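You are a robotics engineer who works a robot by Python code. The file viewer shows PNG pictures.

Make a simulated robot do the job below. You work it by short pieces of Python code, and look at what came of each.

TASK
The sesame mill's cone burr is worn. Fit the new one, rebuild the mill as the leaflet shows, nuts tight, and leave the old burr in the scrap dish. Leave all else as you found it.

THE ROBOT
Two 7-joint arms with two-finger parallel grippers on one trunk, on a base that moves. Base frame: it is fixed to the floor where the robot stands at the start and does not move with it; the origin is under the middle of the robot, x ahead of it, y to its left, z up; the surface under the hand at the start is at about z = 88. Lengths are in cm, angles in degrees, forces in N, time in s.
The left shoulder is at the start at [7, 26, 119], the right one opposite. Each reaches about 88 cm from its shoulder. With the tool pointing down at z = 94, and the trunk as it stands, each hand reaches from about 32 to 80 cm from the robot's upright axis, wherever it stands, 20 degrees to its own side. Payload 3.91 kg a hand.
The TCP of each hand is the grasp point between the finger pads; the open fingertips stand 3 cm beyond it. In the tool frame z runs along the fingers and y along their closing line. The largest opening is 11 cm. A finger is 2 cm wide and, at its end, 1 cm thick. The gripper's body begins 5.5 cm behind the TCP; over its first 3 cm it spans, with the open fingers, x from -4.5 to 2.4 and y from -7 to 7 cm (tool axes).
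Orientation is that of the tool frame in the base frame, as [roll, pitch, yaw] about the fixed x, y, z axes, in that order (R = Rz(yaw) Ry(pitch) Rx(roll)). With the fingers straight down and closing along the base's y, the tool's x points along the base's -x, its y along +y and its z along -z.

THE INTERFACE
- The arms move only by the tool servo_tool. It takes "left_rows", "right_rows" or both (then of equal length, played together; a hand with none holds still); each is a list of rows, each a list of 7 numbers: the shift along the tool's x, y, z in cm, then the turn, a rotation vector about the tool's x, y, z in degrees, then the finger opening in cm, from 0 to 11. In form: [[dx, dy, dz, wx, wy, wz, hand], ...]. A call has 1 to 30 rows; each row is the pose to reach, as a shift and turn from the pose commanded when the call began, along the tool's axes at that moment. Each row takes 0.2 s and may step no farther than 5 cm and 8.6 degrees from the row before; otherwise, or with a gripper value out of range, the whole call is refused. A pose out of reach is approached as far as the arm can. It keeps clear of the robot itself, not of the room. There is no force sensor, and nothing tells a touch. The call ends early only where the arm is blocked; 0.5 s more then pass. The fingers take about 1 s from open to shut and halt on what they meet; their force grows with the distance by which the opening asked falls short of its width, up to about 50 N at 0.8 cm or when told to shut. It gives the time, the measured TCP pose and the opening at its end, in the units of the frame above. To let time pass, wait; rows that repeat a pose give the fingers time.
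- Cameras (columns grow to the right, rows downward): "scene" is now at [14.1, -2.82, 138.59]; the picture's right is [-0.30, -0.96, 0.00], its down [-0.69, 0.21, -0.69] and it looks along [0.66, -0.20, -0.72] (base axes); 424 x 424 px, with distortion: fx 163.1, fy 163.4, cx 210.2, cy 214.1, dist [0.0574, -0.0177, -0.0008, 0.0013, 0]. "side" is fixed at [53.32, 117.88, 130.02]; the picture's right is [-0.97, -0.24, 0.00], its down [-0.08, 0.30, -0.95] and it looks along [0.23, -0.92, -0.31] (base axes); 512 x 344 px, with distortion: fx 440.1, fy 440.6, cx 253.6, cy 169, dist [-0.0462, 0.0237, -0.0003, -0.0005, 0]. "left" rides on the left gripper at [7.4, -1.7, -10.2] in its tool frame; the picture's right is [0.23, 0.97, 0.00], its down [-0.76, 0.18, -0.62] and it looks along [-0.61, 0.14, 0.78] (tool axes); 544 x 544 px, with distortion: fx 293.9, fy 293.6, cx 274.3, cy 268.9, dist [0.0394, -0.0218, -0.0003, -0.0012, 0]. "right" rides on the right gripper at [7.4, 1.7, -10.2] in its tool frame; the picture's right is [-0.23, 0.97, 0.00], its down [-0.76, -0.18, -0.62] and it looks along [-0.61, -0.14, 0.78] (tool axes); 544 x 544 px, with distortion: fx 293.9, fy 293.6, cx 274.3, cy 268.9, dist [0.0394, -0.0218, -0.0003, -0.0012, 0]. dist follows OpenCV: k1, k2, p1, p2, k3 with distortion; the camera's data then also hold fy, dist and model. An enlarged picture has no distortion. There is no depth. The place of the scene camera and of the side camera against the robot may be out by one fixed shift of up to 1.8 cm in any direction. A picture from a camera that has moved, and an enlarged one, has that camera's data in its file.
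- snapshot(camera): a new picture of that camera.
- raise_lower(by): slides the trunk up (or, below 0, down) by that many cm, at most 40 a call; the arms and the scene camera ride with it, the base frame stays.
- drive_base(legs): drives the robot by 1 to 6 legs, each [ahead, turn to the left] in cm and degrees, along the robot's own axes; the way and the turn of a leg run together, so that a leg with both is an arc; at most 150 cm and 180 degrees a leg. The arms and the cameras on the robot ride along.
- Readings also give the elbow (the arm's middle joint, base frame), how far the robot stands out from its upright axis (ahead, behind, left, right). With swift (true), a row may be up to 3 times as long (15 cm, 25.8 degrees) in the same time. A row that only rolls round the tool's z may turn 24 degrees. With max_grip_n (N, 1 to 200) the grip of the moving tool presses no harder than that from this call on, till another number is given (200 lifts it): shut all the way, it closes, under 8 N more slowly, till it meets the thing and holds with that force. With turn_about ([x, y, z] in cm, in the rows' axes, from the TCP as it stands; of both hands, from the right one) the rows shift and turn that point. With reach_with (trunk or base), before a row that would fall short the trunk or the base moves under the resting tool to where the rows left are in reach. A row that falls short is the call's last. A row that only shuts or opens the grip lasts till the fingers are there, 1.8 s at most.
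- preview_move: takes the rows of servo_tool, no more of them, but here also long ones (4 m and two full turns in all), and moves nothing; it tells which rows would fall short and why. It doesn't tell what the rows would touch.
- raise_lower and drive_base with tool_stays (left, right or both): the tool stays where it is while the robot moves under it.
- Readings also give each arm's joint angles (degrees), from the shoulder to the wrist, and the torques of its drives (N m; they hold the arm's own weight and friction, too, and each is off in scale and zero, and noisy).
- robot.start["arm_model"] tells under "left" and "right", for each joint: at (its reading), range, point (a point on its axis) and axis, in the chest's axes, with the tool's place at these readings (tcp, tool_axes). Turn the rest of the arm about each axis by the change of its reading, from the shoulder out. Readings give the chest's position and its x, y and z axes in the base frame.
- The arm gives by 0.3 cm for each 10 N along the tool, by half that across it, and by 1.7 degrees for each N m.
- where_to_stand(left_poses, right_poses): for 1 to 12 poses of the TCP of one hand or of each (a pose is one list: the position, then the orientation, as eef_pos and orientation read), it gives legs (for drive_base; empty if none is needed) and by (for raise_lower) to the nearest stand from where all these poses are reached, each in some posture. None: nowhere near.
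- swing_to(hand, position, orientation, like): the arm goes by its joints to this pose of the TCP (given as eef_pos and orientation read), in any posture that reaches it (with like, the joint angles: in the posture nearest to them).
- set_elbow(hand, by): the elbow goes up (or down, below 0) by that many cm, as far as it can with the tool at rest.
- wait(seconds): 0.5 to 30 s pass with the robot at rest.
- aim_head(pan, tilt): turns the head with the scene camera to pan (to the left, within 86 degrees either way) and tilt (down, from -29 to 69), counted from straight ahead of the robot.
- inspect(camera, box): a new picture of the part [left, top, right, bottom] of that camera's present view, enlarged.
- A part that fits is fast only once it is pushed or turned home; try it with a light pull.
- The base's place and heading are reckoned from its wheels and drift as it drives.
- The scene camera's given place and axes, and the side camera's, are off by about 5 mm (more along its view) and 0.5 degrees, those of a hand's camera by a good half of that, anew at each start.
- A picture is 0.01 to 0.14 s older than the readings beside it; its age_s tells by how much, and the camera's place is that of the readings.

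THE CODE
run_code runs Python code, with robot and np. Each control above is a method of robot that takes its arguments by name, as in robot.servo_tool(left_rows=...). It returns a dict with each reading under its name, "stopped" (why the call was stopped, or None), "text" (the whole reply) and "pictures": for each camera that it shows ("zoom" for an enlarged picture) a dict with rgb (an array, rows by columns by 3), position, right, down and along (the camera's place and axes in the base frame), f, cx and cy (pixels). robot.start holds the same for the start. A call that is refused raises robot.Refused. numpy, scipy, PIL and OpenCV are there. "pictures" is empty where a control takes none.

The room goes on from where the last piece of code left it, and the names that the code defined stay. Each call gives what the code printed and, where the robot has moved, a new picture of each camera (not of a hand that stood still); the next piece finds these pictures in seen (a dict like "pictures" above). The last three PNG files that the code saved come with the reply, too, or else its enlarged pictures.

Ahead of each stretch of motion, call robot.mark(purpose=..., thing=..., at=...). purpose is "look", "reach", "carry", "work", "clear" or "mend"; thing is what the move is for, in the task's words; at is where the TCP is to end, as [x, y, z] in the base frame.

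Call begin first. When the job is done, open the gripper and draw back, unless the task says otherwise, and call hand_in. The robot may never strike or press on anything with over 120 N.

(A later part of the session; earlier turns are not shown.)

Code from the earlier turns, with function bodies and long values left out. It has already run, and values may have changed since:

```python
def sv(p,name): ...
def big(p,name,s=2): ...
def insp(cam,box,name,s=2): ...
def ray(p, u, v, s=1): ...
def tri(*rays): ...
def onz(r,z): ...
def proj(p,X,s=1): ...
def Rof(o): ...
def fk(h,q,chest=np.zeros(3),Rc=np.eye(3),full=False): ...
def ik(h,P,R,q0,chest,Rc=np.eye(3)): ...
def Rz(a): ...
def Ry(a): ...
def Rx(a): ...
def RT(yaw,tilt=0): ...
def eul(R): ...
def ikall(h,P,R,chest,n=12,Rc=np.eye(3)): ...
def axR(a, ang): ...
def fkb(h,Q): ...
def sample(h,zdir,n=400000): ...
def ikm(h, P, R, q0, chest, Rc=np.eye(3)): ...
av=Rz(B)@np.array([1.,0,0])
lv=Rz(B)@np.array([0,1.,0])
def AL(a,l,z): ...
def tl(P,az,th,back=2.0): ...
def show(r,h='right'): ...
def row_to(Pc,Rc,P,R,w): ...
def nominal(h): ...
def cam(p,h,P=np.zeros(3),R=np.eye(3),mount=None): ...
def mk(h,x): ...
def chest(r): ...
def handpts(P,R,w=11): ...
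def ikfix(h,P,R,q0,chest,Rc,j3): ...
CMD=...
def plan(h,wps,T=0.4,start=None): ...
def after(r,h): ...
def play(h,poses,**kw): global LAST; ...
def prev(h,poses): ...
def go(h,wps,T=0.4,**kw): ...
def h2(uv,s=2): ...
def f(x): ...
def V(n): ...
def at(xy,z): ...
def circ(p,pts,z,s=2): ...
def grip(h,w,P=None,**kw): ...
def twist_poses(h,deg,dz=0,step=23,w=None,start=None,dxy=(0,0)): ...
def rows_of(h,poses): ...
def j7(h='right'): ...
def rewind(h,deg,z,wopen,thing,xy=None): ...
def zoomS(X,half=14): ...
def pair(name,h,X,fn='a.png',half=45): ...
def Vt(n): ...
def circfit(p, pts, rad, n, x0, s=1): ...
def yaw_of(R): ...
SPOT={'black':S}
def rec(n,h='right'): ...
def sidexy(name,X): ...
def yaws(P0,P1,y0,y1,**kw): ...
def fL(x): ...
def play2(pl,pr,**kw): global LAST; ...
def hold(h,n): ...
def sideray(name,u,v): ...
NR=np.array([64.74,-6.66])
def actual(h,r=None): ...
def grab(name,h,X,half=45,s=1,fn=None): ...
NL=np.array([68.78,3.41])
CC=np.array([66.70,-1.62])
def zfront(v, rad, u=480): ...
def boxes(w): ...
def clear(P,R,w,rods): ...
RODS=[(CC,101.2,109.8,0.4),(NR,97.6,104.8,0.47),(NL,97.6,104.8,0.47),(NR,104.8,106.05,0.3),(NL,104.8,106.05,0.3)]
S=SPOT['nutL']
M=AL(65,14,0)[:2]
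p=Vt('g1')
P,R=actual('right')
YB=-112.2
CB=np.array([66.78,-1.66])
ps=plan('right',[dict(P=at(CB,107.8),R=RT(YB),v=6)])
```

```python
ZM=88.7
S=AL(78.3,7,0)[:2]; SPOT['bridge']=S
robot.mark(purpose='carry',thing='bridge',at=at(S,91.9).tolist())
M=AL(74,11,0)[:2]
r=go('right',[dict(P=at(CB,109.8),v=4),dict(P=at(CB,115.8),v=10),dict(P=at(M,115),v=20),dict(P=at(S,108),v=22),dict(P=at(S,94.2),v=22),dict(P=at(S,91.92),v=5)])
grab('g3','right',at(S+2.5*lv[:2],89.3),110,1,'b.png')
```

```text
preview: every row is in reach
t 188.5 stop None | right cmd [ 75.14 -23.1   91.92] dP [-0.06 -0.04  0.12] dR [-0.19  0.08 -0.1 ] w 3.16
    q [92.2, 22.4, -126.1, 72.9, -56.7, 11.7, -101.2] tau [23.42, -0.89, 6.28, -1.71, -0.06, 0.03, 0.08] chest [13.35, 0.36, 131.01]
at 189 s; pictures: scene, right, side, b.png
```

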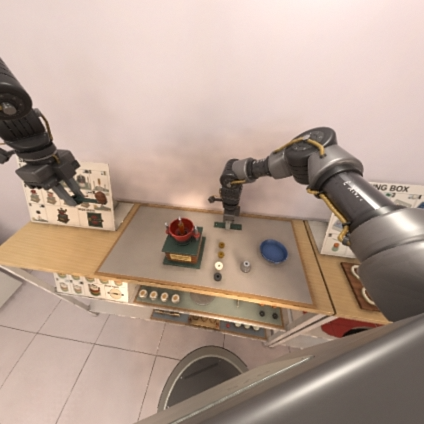

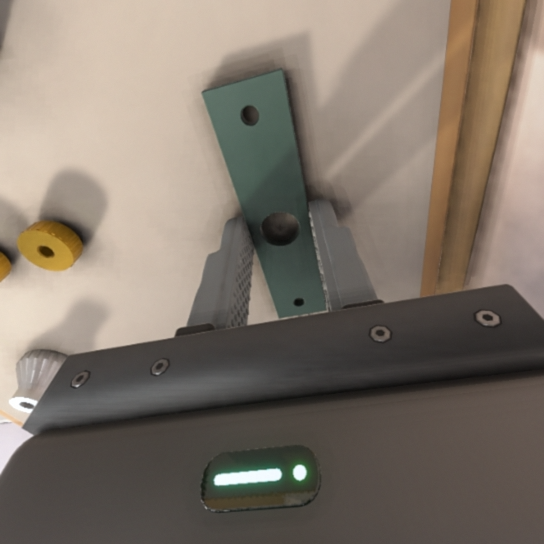

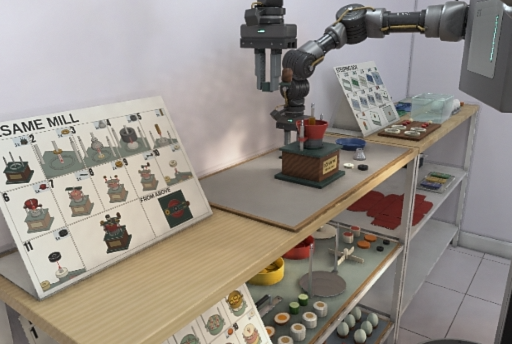

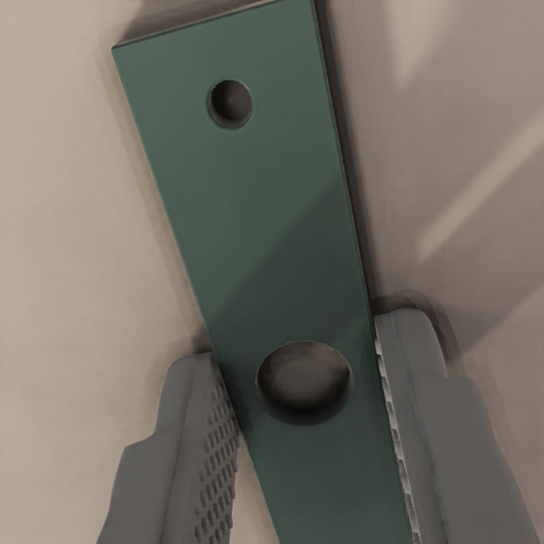

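```python
play('right',[(at(S,91.74),CMD['right'][1],0),(at(S,91.74),CMD['right'][1],4.3)]); rec('bridge_set')
grab('g4','right',at(S+2.5*lv[:2],89.3),110,1,'c.png')
robot.mark(purpose='reach',thing='hopper',at=at(CC,106.4).tolist())
CH=np.array([66.75,-1.65])
r=go('right',[dict(P=at(S,95),v=12),dict(P=at(S,108),v=22),dict(P=at(M,114.5),v=22,w=7),dict(P=at(CH,115),w=10.2,v=20),dict(P=at(CH,106.4),v=9)])
grab('h1','right',at(CC+2.0*lv[:2],104),150,2,'b.png')
pair('h1b','right',at(CC,104),half=55)
```

```text
t 189.2 stop None | right cmd [ 75.14 -23.1   91.74] dP [-0.15 -0.07  0.04] dR [-0.22 -0.02 -0.1 ] w 4.24
    q [92.0, 22.4, -126.1, 72.8, -56.5, 11.5, -101.2] tau [21.68, -0.56, 5.55, -0.45, 0.02, 0.11, 0.03] chest [13.31, 0.37, 131.01]
preview: every row is in reach
t 193.2 stop None | right cmd [ 66.75  -1.65 106.4 ] dP [-0.04  0.02  0.06] dR [-0.11  0.26 -0.1 ] w 10.17
    q [108.1, 3.1, -116.9, 89.6, -64.3, 18.4, -68.1] tau [21.1, 1.01, 6.55, -1.76, -0.1, 0.03, 0.05] chest [13.32, 0.43, 130.97]
at 193 s; pictures: scene, right, side, c.png, b.png, a.png
```

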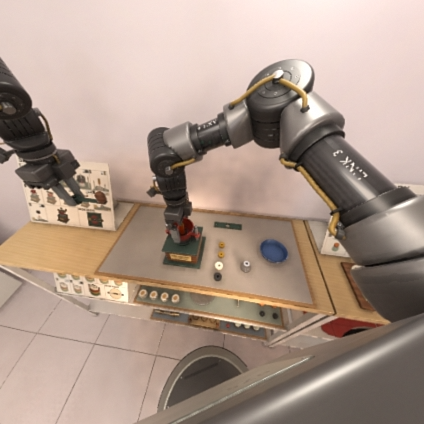

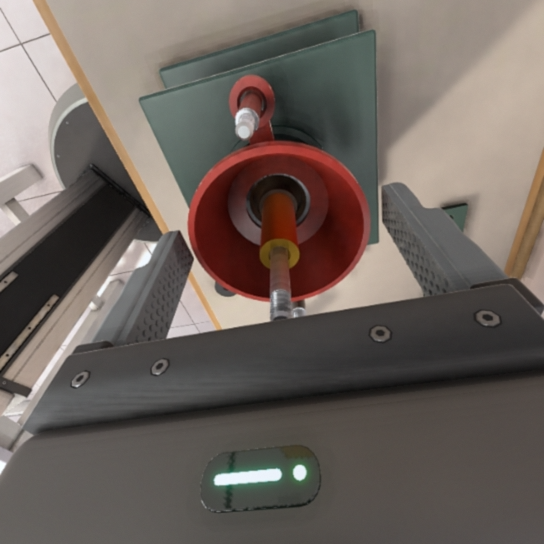

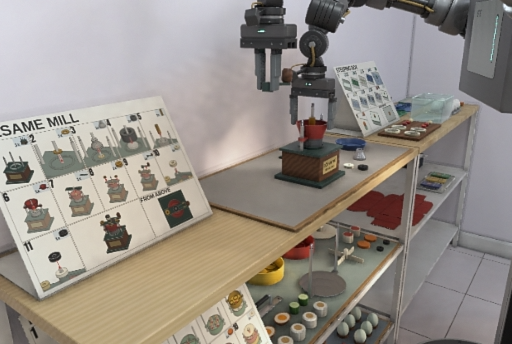

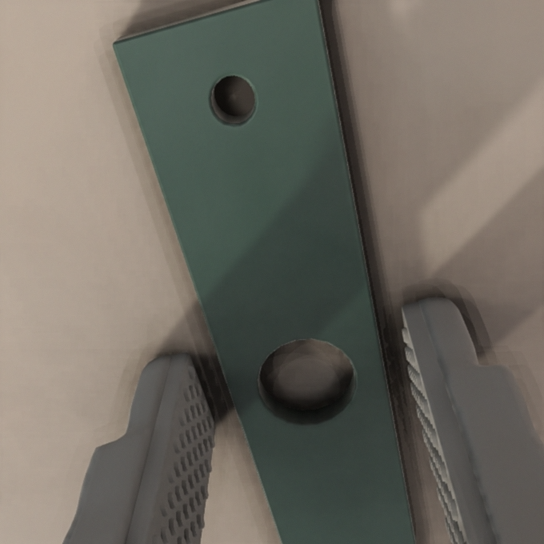

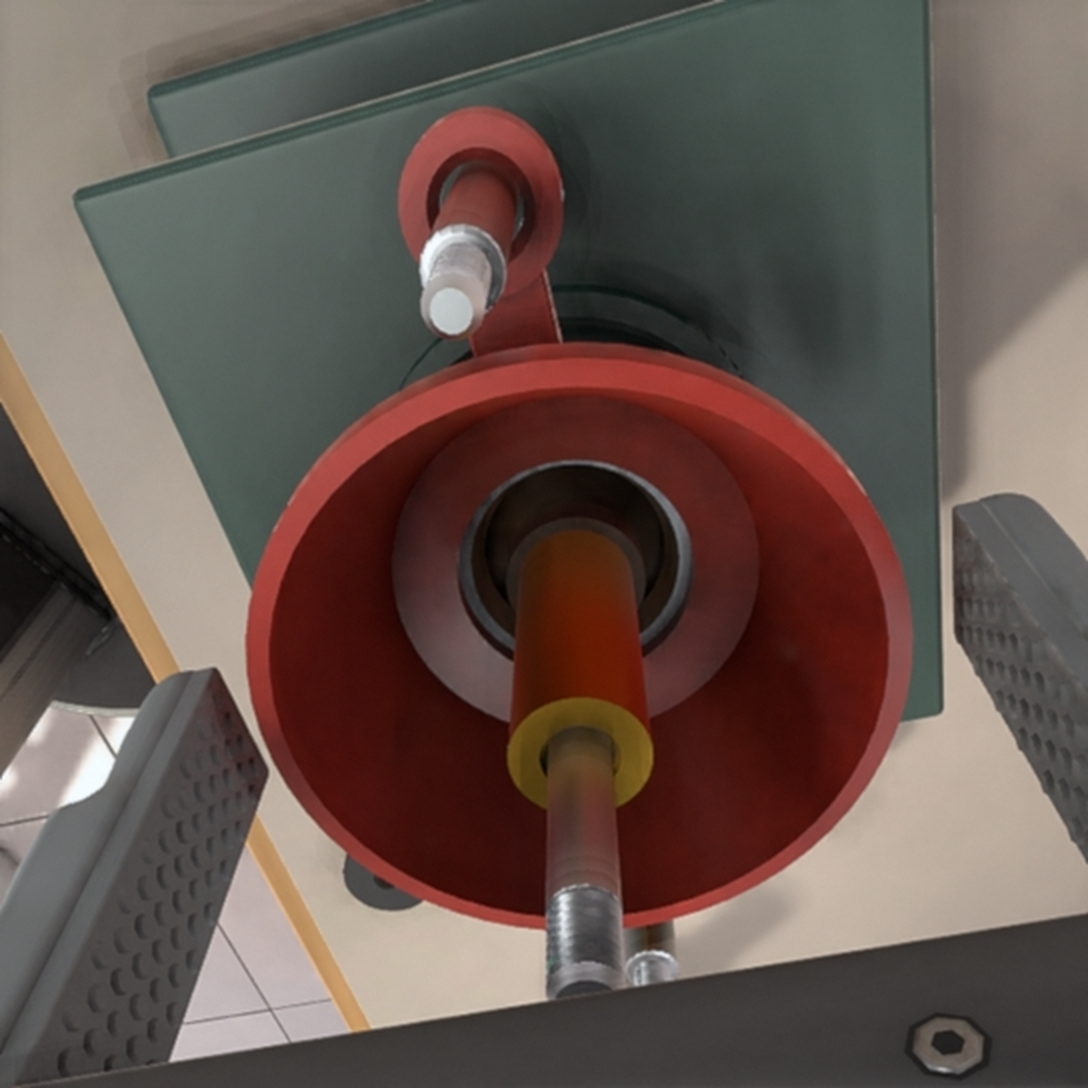

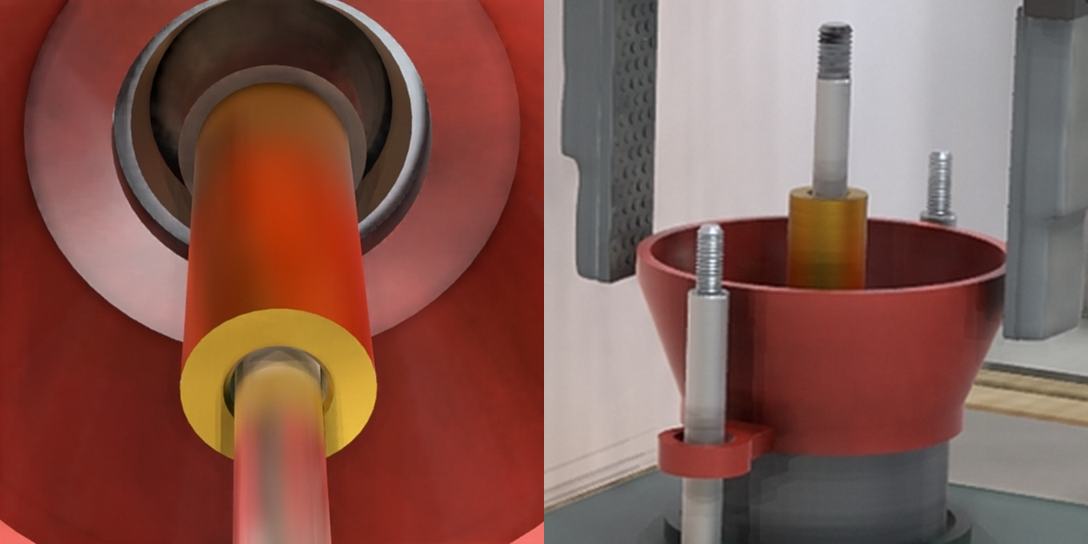

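```python
print([circ(Vt('h1'),[(247,640),(912,630),(575,358),(580,927)],z,2) for z in (1.8,1.9,2.0)])
r=grip('right',0,max_grip_n=25); rec('hopper_off')
grab('h2','right',at(CC+2.0*lv[:2],104),150,2,'b.png')
pair('h2b','right',at(CC,104),'c.png',half=55)
S=AL(77.3,-9,0)[:2]; SPOT['hopper']=S
robot.mark(purpose='carry',thing='hopper',at=at(S,94.6).tolist())
M=AL(73,0,0)[:2]
r=go('right',[dict(P=at(CH,108.5),v=4),dict(P=at(CH,118),v=9),dict(P=at(M,116),v=18),dict(P=at(S,106),v=20),dict(P=at(S,97),v=18),dict(P=at(S,94.65),v=5)])
grab('h3','right',at(S+2.0*lv[:2],92.3),150,2,'a.png')
```

```text
[(array([ 0.04, -0.05]), np.float64(4.348), np.float64(0.023)), (array([-0.02, -0.06]), np.float64(4.384), np.float64(0.023)), (array([-0.09, -0.08]), np.float64(4.419), np.float64(0.023))]
t 194.5 stop None | right cmd [ 66.75  -1.65 106.4 ] dP [-0.06 -0.01  0.09] dR [-0.11  0.26 -0.1 ] w 8.62
    q [108.1, 3.2, -116.9, 89.6, -64.4, 18.5, -68.1] tau [21.36, 1.91, 6.69, -2.31, -0.01, 0.11, 0.0] chest [13.31, 0.41, 130.97]
preview: every row is in reach
t 200.1 stop None | right cmd [ 68.17 -37.54  94.65] dP [-0.1   0.09 -0.1 ] dR [ 0.   0.  -0.1] w 8.57
    q [98.4, 45.9, -127.2, 91.5, -58.7, 5.0, -109.3] tau [18.99, -2.17, 7.5, -0.04, -0.07, 0.08, 0.1] chest [13.34, 0.38, 130.94]
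at 200 s; pictures: scene, right, side, b.png, c.png, a.png
```

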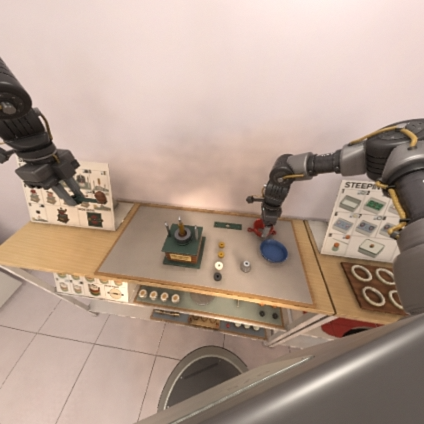

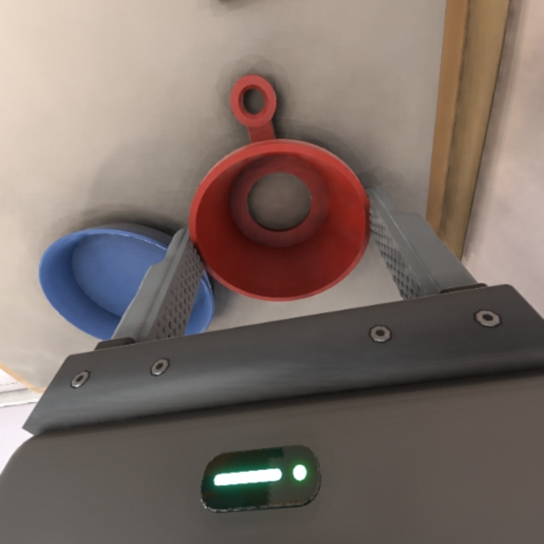

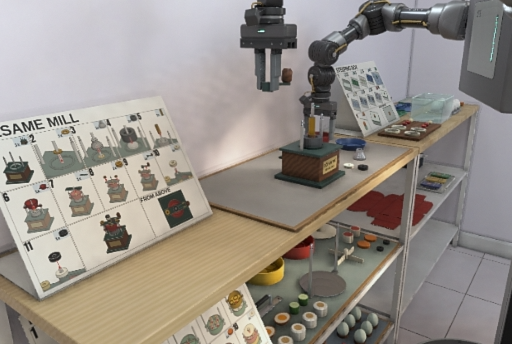

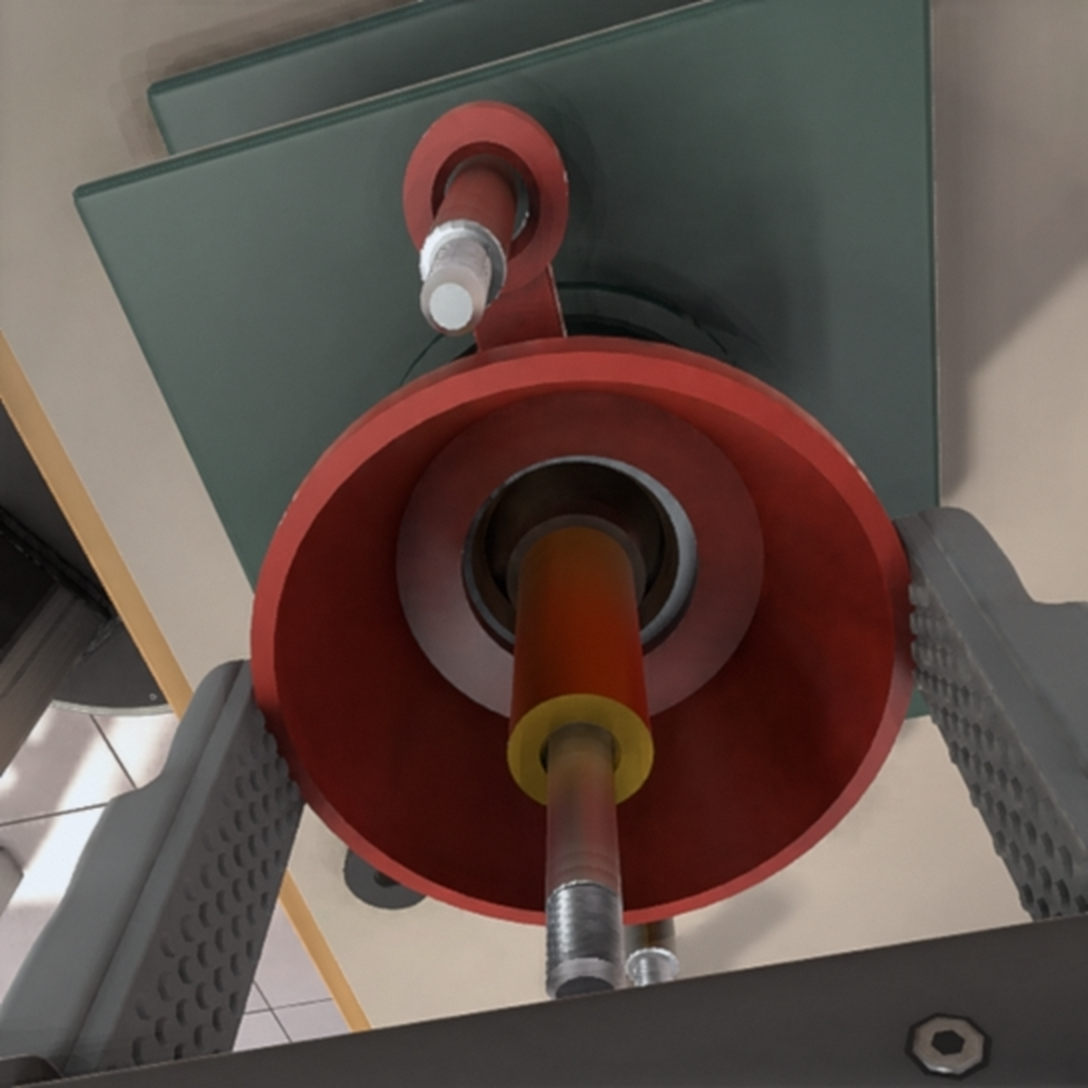

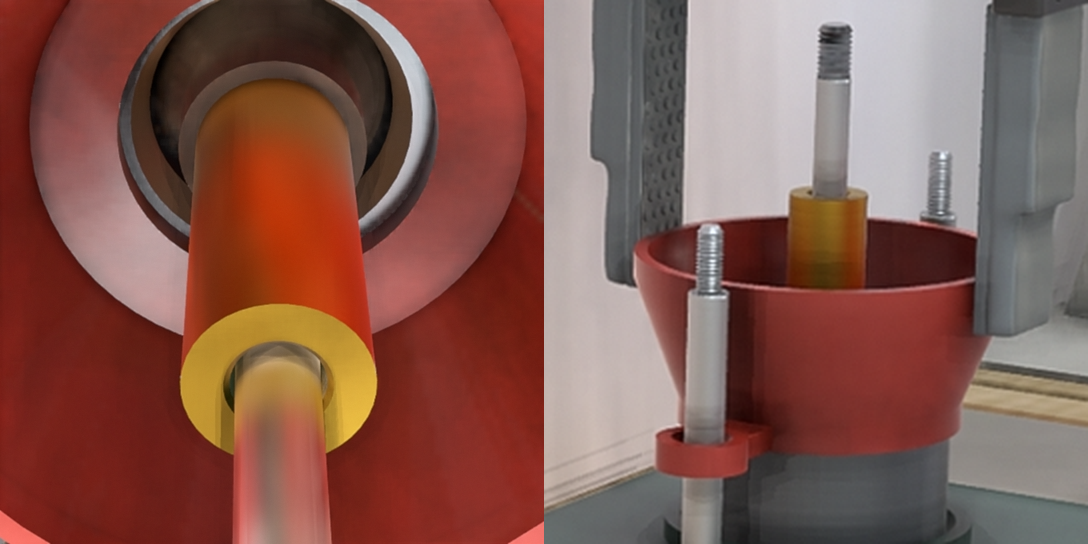

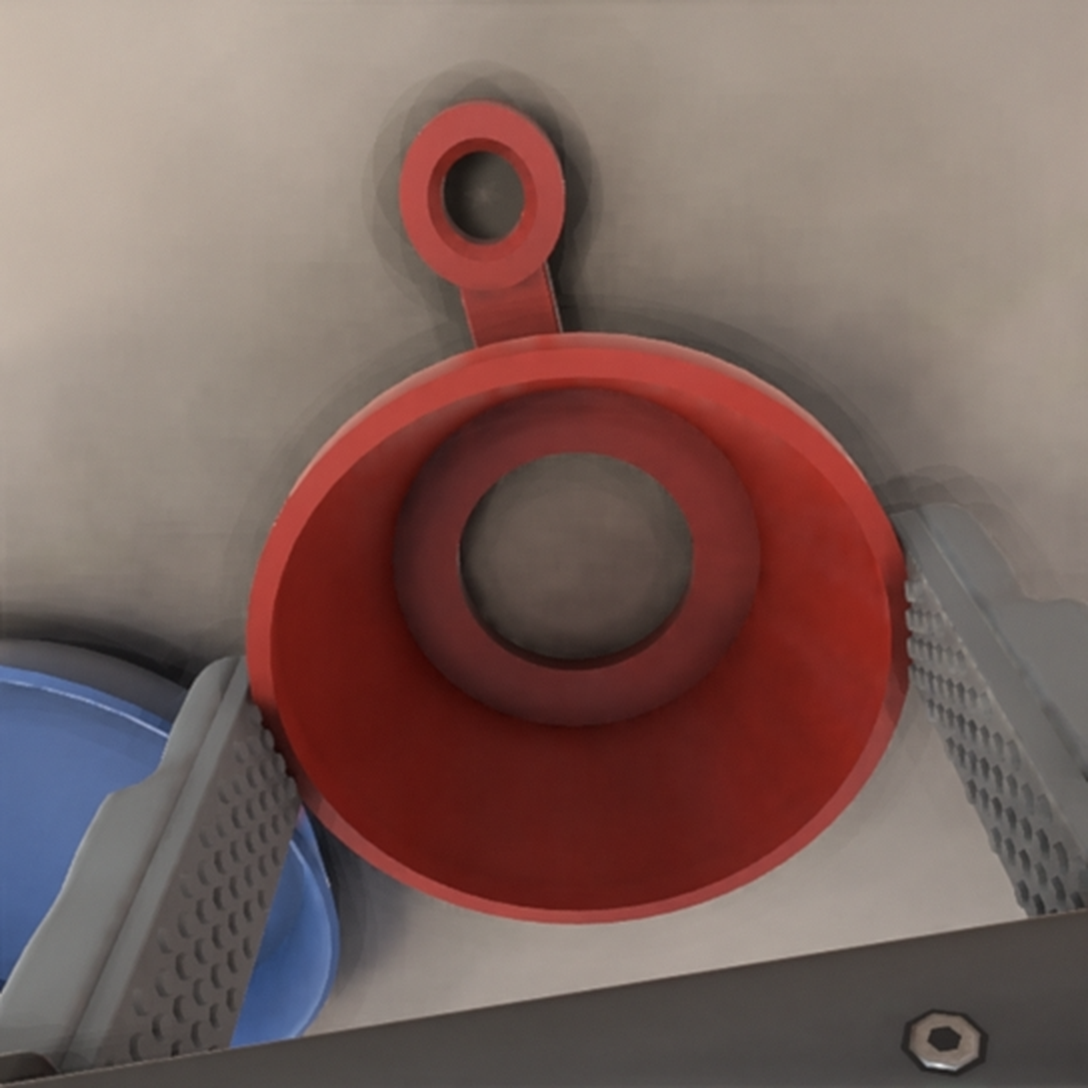

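```python
robot.mark(purpose='clear',thing='hopper',at=at(S,94.62).tolist())
grip('right',9.8,at(S,94.62)); rec('hopper_set')
grab('h4','right',at(S+2.0*lv[:2],92.3),150,1,'c.png')
robot.mark(purpose='reach',thing='brass sleeve',at=at(CC,107.3).tolist())
M=AL(69,8,0)[:2]; CS=np.array([66.73,-1.63])
r=go('right',[dict(P=at(S,97.5),v=10),dict(P=at(S,106),v=22),dict(P=at(M,114.5),R=RT(-135),v=22,w=6),dict(P=at(CS,115),R=RT(-157),w=3.0,v=20),dict(P=at(CS,107.3),v=9)])
pair('v1','right',at(CC,105.5),half=55)
```

```text
t 200.9 stop None | right cmd [ 68.17 -37.54  94.62] dP [-0.03  0.12 -0.1 ] dR [-0.09  0.04 -0.1 ] w 9.78
    q [98.3, 45.9, -127.2, 91.4, -58.7, 5.0, -109.4] tau [19.4, -1.52, 6.75, -0.22, -0.07, 0.05, 0.03] chest [13.32, 0.39, 130.94]
preview: every row is in reach
t 205.1 stop None | right cmd [ 66.73  -1.63 107.3 ] dP [-0.02  0.05  0.12] dR [-0.24 -0.21  0.1 ] w 3.02
    q [108.0, 3.6, -114.5, 89.9, -67.0, 17.8, -23.8] tau [21.34, 1.92, 7.2, -1.26, -0.09, 0.01, 0.07] chest [13.21, 0.48, 130.94]
at 205 s; pictures: scene, right, side, c.png, a.png
```

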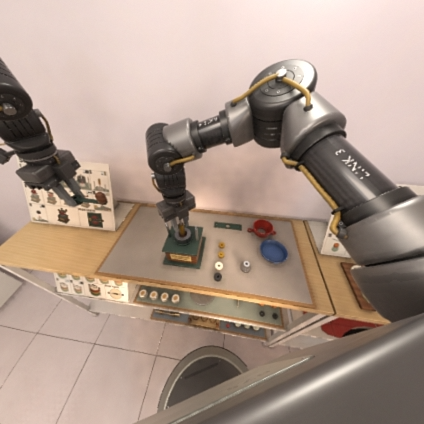

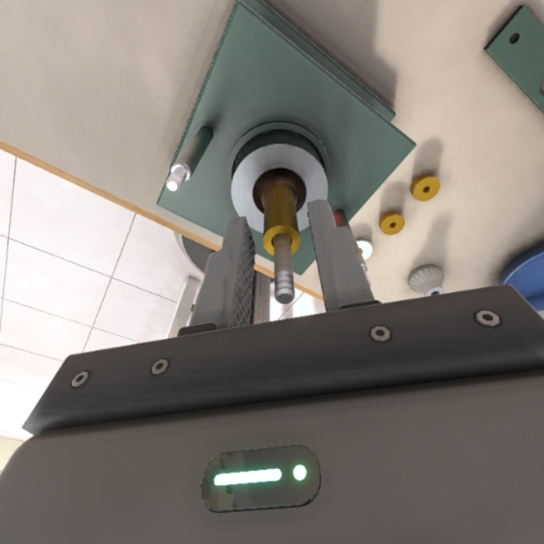

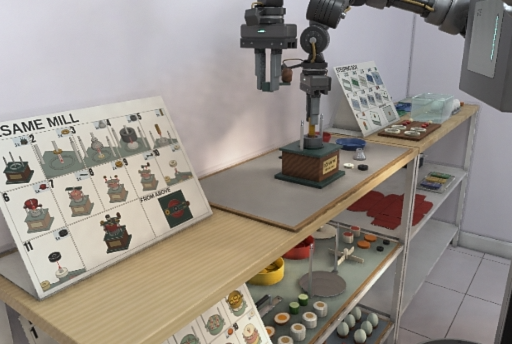

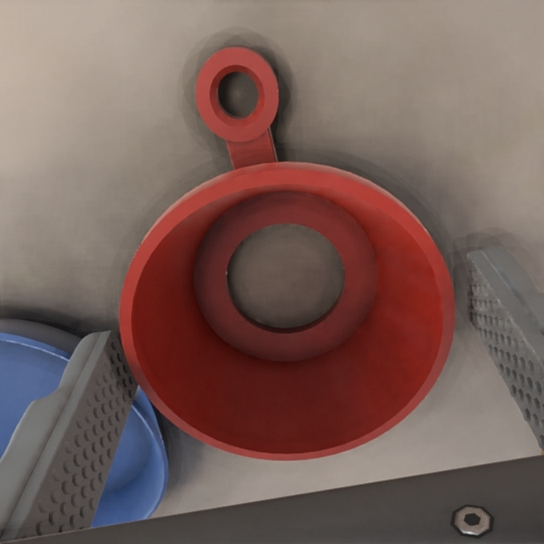

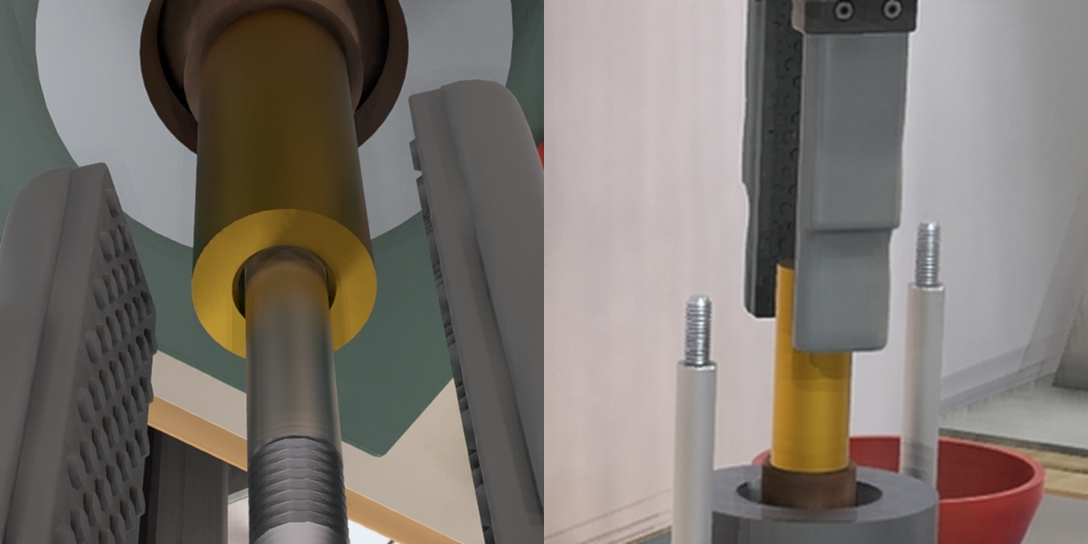

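```python
def zs(name,u,v,rad,xy=None):
    o,d=sideray(name,u,v); D=np.linalg.norm(o[:2]-(CC if xy is None else xy))-rad
    return round(o[2]+d[2]*D/np.linalg.norm(d[:2]),2)
print('sleeve bottom',zs('v1',810,473,0.88),'ring top',zs('v1',812,522,2.95),zs('v1',812,510,1.7))
print('sleeve top in tool',[onz(ray(Vt('v1'),285,285),z) for z in(1.4,1.5)])
g=grab('v1b','right',at(CC,100),80,1,'b.png')
zb=zs('v1',810,473,0.88)
r=grip('right',0,max_grip_n=25); rec('sleeve_off')
grab('v2','right',at(CC,105.5),55,1,'c.png')
S=AL(72.3,0.8,0)[:2]; SPOT['sleeve']=S
zt=ZM+(107.4-zb); print(zt)
robot.mark(purpose='carry',thing='brass sleeve',at=at(S,zt).tolist())
M=AL(70,7,0)[:2]
r=go('right',[dict(P=at(CS,110),v=5),dict(P=at(CS,118.5),v=9),dict(P=at(M,117),v=18),dict(P=at(S,108),R=RT(-170),v=20),dict(P=at(S,zt+2.4),v=20),dict(P=at(S,zt+0.05),v=5)])
grab('v3','right',at(S,92),55,1,'a.png')
```

```text
sleeve bottom 101.25 ring top 100.61 100.58
sleeve top in tool [array([0.1 , 0.09, 1.4 ]), array([0.03, 0.08, 1.5 ])]
t 206.6 stop None | right cmd [ 66.73  -1.63 107.3 ] dP [0.01 0.05 0.12] dR [-0.28 -0.12 -0.  ] w 1.72
    q [108.0, 3.6, -114.5, 89.8, -67.0, 17.9, -23.9] tau [22.05, 0.89, 7.39, -1.55, 0.0, 0.18, 0.01] chest [13.23, 0.44, 130.93]
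94.85000000000001
preview: every row is in reach
t 211.6 stop None | right cmd [ 67.24 -26.58  94.9 ] dP [-0.06 -0.26  0.05] dR [ 0.02 -0.1   0.  ] w 1.72
    q [98.7, 34.7, -127.1, 98.2, -57.3, 2.7, -34.9] tau [20.26, -1.4, 6.84, 0.13, -0.05, 0.0, 0.05] chest [13.31, 0.39, 130.95]
at 212 s; pictures: scene, right, side, b.png, c.png, a.png
```

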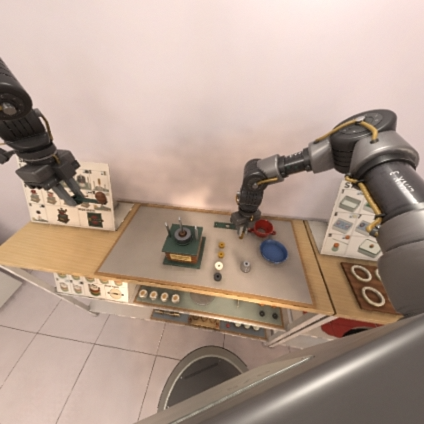

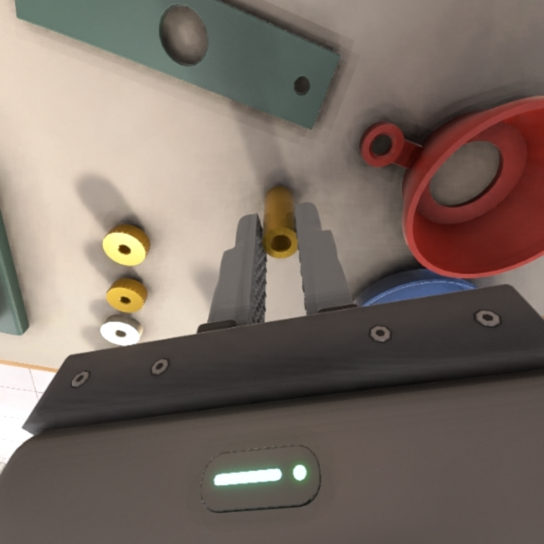

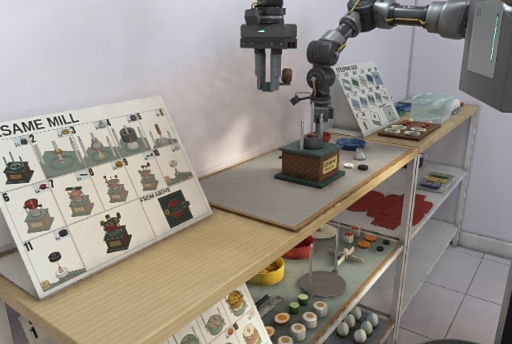

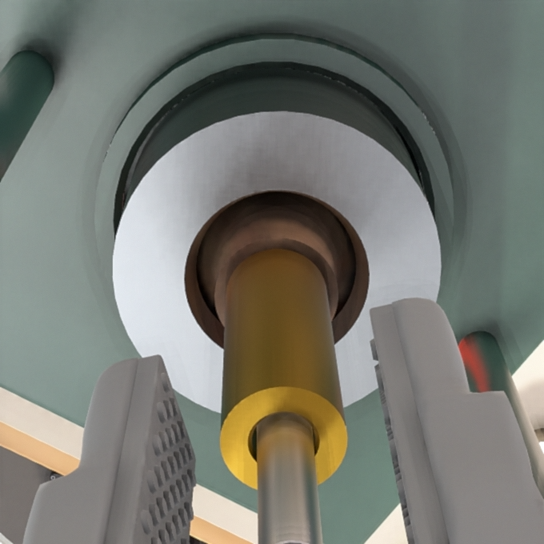

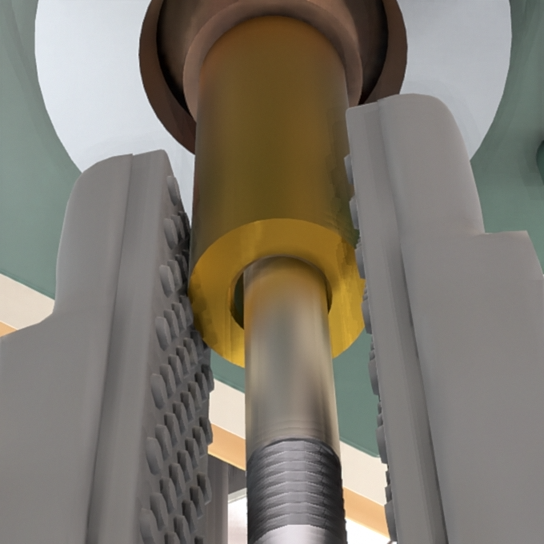

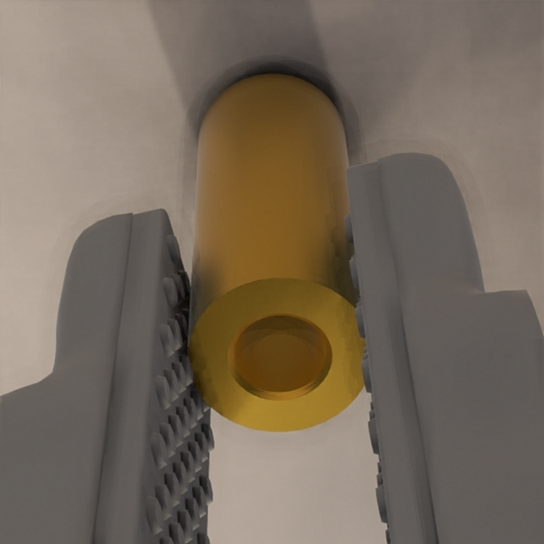

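```python
robot.mark(purpose='clear',thing='brass sleeve',at=at(S,zt).tolist())
play('right',[(at(S,zt-0.08),CMD['right'][1],0),(at(S,zt-0.08),CMD['right'][1],3.0)]); rec('sleeve_set')
grab('v4','right',at(S,92),55,1,'a.png')
print('ring',circ(V('v1b'),[(113,262),(441,255),(278,112),(160,378),(170,152),(390,152)],100.6,1),circ(V('v1b'),[(185,280),(369,280),(278,191)],100.6,1))
print('collar in',circ(V('v1b'),[(115,212),(280,62),(433,200),(170,104)],98.3,1),'out',circ(V('v1b'),[(96,210),(280,38),(453,200)],98.3,1))
AZ=-22.0
PR,RR=tl(at(CC,99.9),AZ,30,2.2); print(PR)
for d in (0,1,2,3,4,5,6): print(d,clear(PR-d*RR[:,2],RR,6.6,RODS))
```

```text
t 212.4 stop None | right cmd [ 67.24 -26.58  94.77] dP [-0.08 -0.13 -0.11] dR [0. 0. 0.] w 3.02
    q [98.4, 34.5, -127.0, 98.0, -57.2, 2.5, -34.8] tau [20.11, -1.23, 6.85, 0.07, -0.1, 0.08, -0.01] chest [13.31, 0.39, 130.95]
ring (array([66.73, -1.66]), np.float64(2.992), np.float64(0.011)) (array([66.74, -1.65]), np.float64(1.679), np.float64(0.0))
collar in (array([66.75, -1.64]), np.float64(3.184), np.float64(0.022)) out (array([66.78, -1.64]), np.float64(3.56), np.float64(0.0))
[ 65.68  -1.21 101.81]
0 [np.float64(1.37), np.float64(0.14), np.float64(0.18), np.float64(1.19), np.float64(1.18)]
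1 [np.float64(1.87), np.float64(0.37), np.float64(0.38), np.float64(1.19), np.float64(1.18)]
2 [np.float64(2.37), np.float64(0.59), np.float64(0.62), np.float64(1.19), np.float64(1.18)]
3 [np.float64(2.91), np.float64(0.63), np.float64(0.66), np.float64(1.39), np.float64(1.38)]
4 [np.float64(2.98), np.float64(0.86), np.float64(0.87), np.float64(1.54), np.float64(1.55)]
5 [np.float64(3.12), np.float64(1.21), np.float64(1.21), np.float64(1.54), np.float64(1.55)]
6 [np.float64(3.33), np.float64(1.62), np.float64(1.62), np.float64(1.79), np.float64(1.79)]
at 212 s; pictures: scene, right, side, a.png
```

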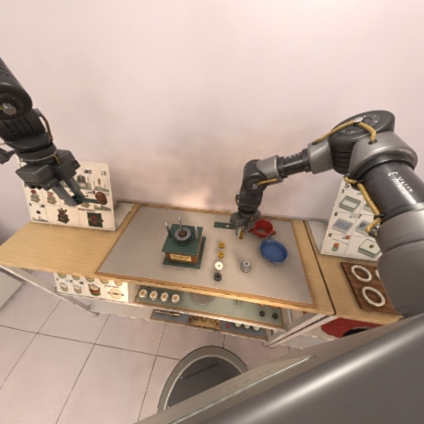

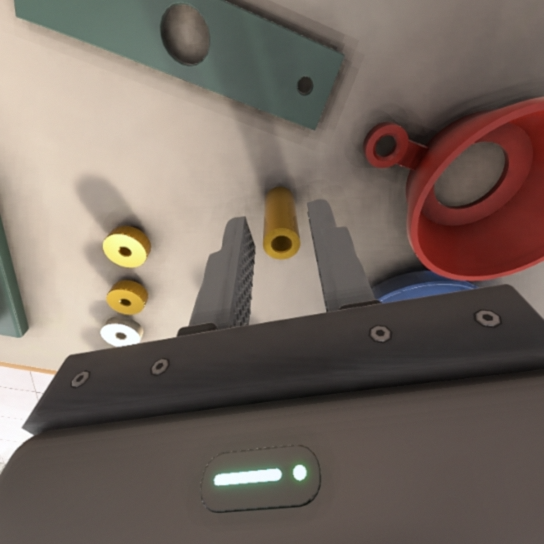

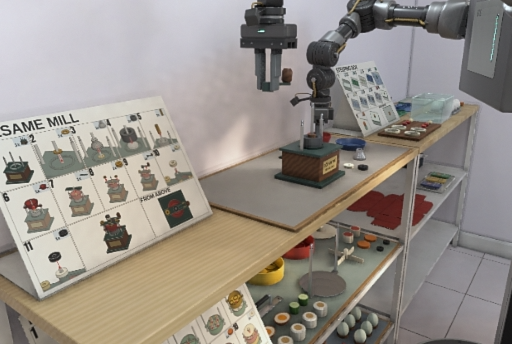

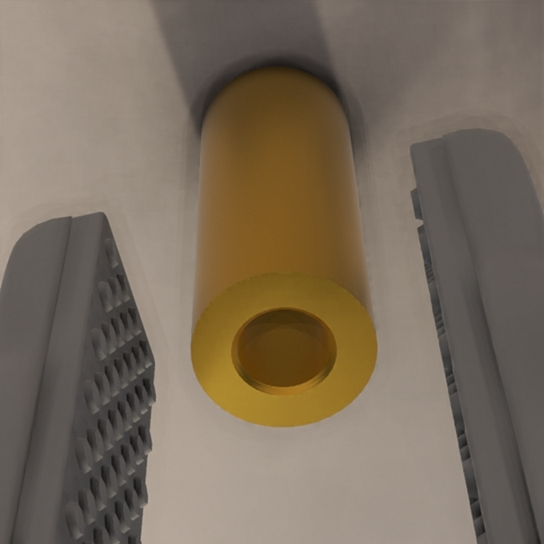

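```python
CC=np.array([66.72,-1.64]); RODS[0]=(CC,101.2,109.8,0.4)
PR,RR=tl(at(CC,99.9),AZ,30,2.2)
robot.mark(purpose='reach',thing='ring burr',at=PR.tolist())
wps=[dict(P=at(S,98.5),v=10),dict(P=AL(64,5,108),R=RT(-185,12),v=22,w=5),dict(P=AL(56.5,16,111),R=RT(-198,25),v=22,w=6.7),dict(P=PR-9*RR[:,2],R=RR,v=18),dict(P=PR-3*RR[:,2],v=9)]
ps=plan('right',wps); print(min(min(clear(*p,RODS)) for p in ps))
assert min(min(clear(*p,RODS)) for p in ps)>0.4
r=go('right',wps)
grab('w1','right',at(CC,100.6),110,2,'b.png')
pair('w1b','right',at(CC,101.5),half=55)
```

```text
0.57
preview: every row is in reach
t 216.1 stop None | right cmd [ 64.31  -0.67 104.4 ] dP [-0.02  0.09 -0.01] dR [-0.2   0.19  0.05] w 6.7
    q [112.1, -12.3, -125.0, 105.8, -69.6, -8.1, 50.0] tau [18.97, 3.97, 5.54, -1.54, -0.9, -0.25, -0.05] chest [13.36, 0.47, 130.85]
at 216 s; pictures: scene, right, side, b.png, a.png
```

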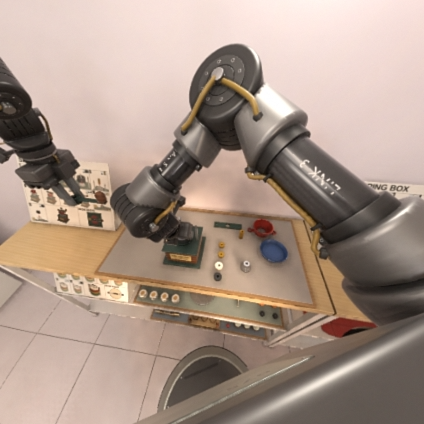

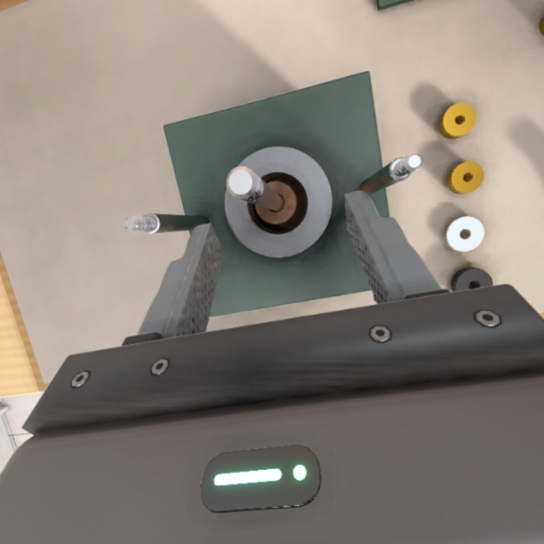

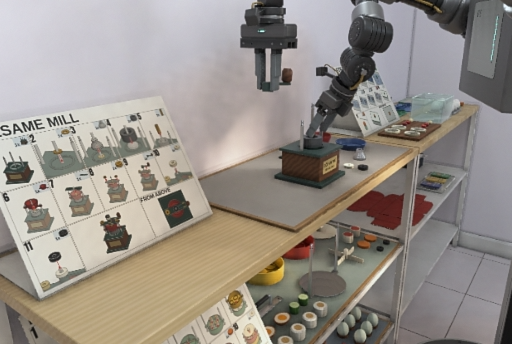

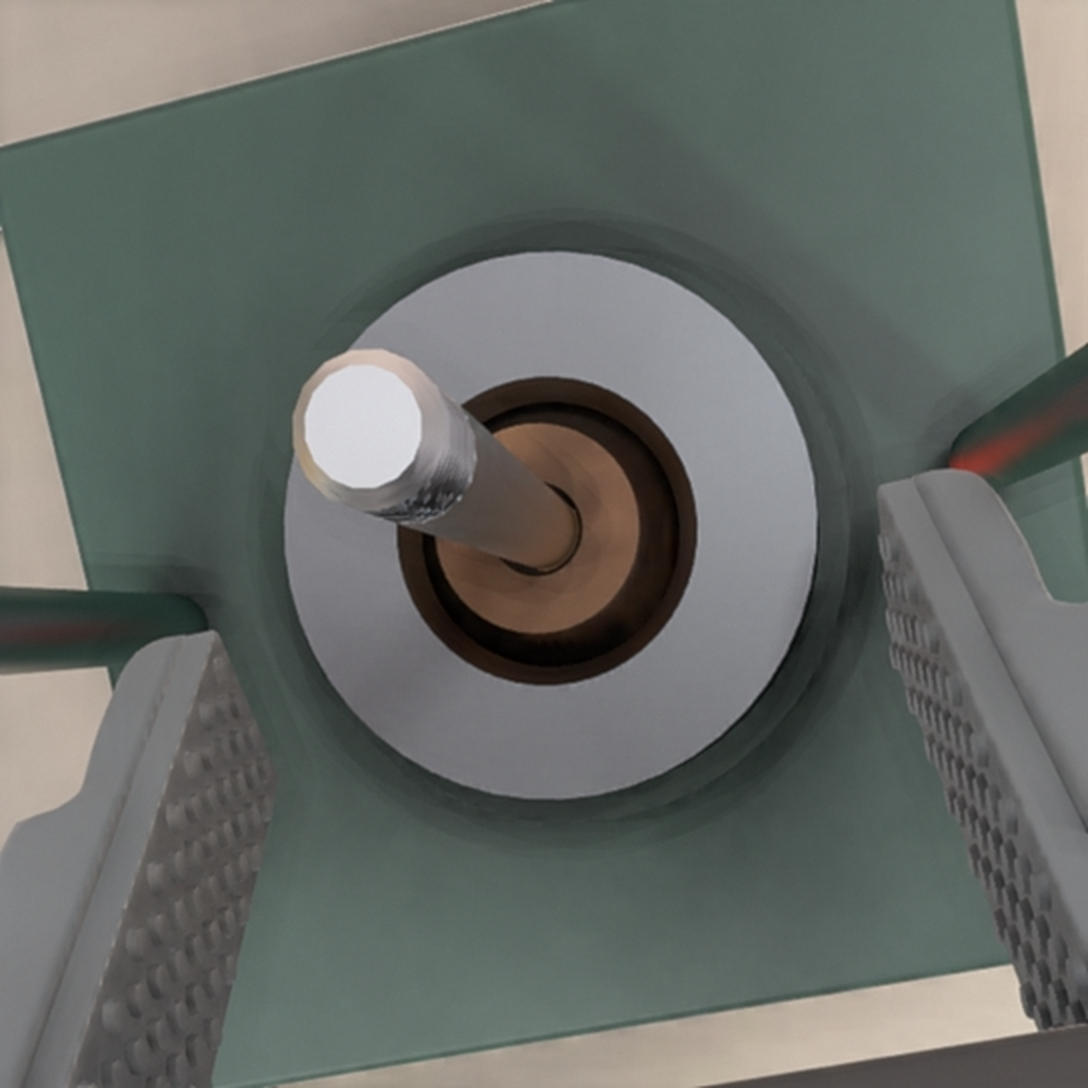

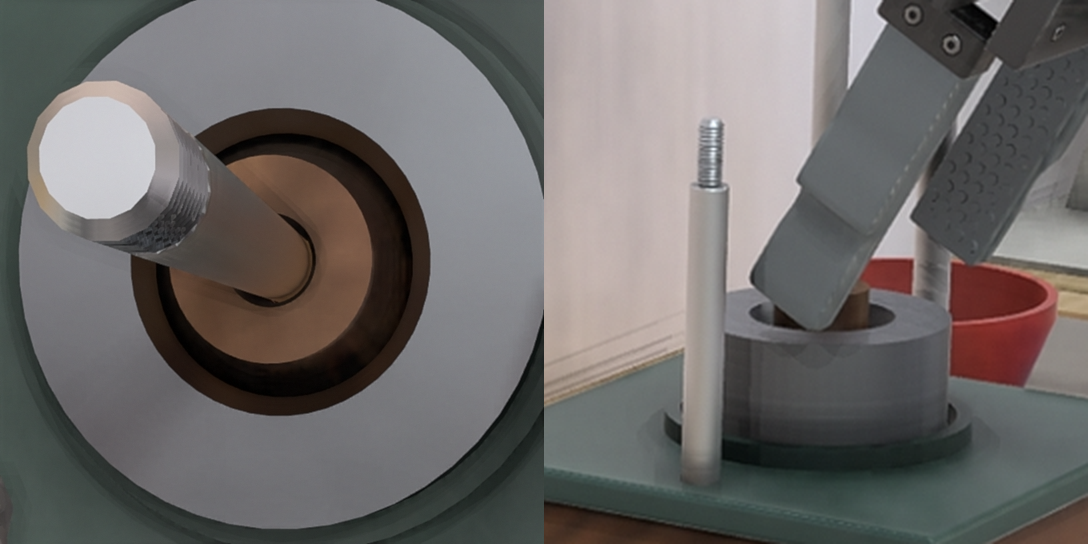

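```python
c=circ(V('w1'),[(284,530),(817,520),(550,251),(550,799)],100.6,2); print('ring',c,'shaft tip',onz(ray(V('w1'),363,425,2),109.8),'hub',onz(ray(V('w1'),535,528,2),101.25))
off=c[0]-CC; print(off)
assert np.linalg.norm(off)<0.25
PR,RR=tl(at(c[0],99.9),AZ,30,2.2); CR=c[0]
ps=plan('right',[dict(P=PR,v=5)]); ps.append((ps[-1][0],ps[-1][1],0))
r=play('right',ps,max_grip_n=35); rec('ring_off')
grab('w2','right',at(CC,100.6),110,2,'b.png')
pair('w2b','right',at(CC,101.5),half=55)
```

```text
ring (array([66.82, -1.62]), np.float64(2.996), np.float64(0.0)) shaft tip [ 66.81  -1.65 109.8 ] hub [ 66.86  -1.6  101.25]
[0.1  0.02]
t 218.8 stop None | right cmd [ 65.8   -1.21 101.81] dP [-0.11 -0.04  0.13] dR [0.07 0.19 0.  ] w 5.94
    q [107.0, -10.5, -125.7, 101.9, -70.3, -11.9, 46.1] tau [19.27, 2.05, 5.2, -1.0, -0.71, -0.37, 0.08] chest [13.27, 0.48, 131.11]
at 219 s; pictures: scene, right, side, b.png, a.png
```

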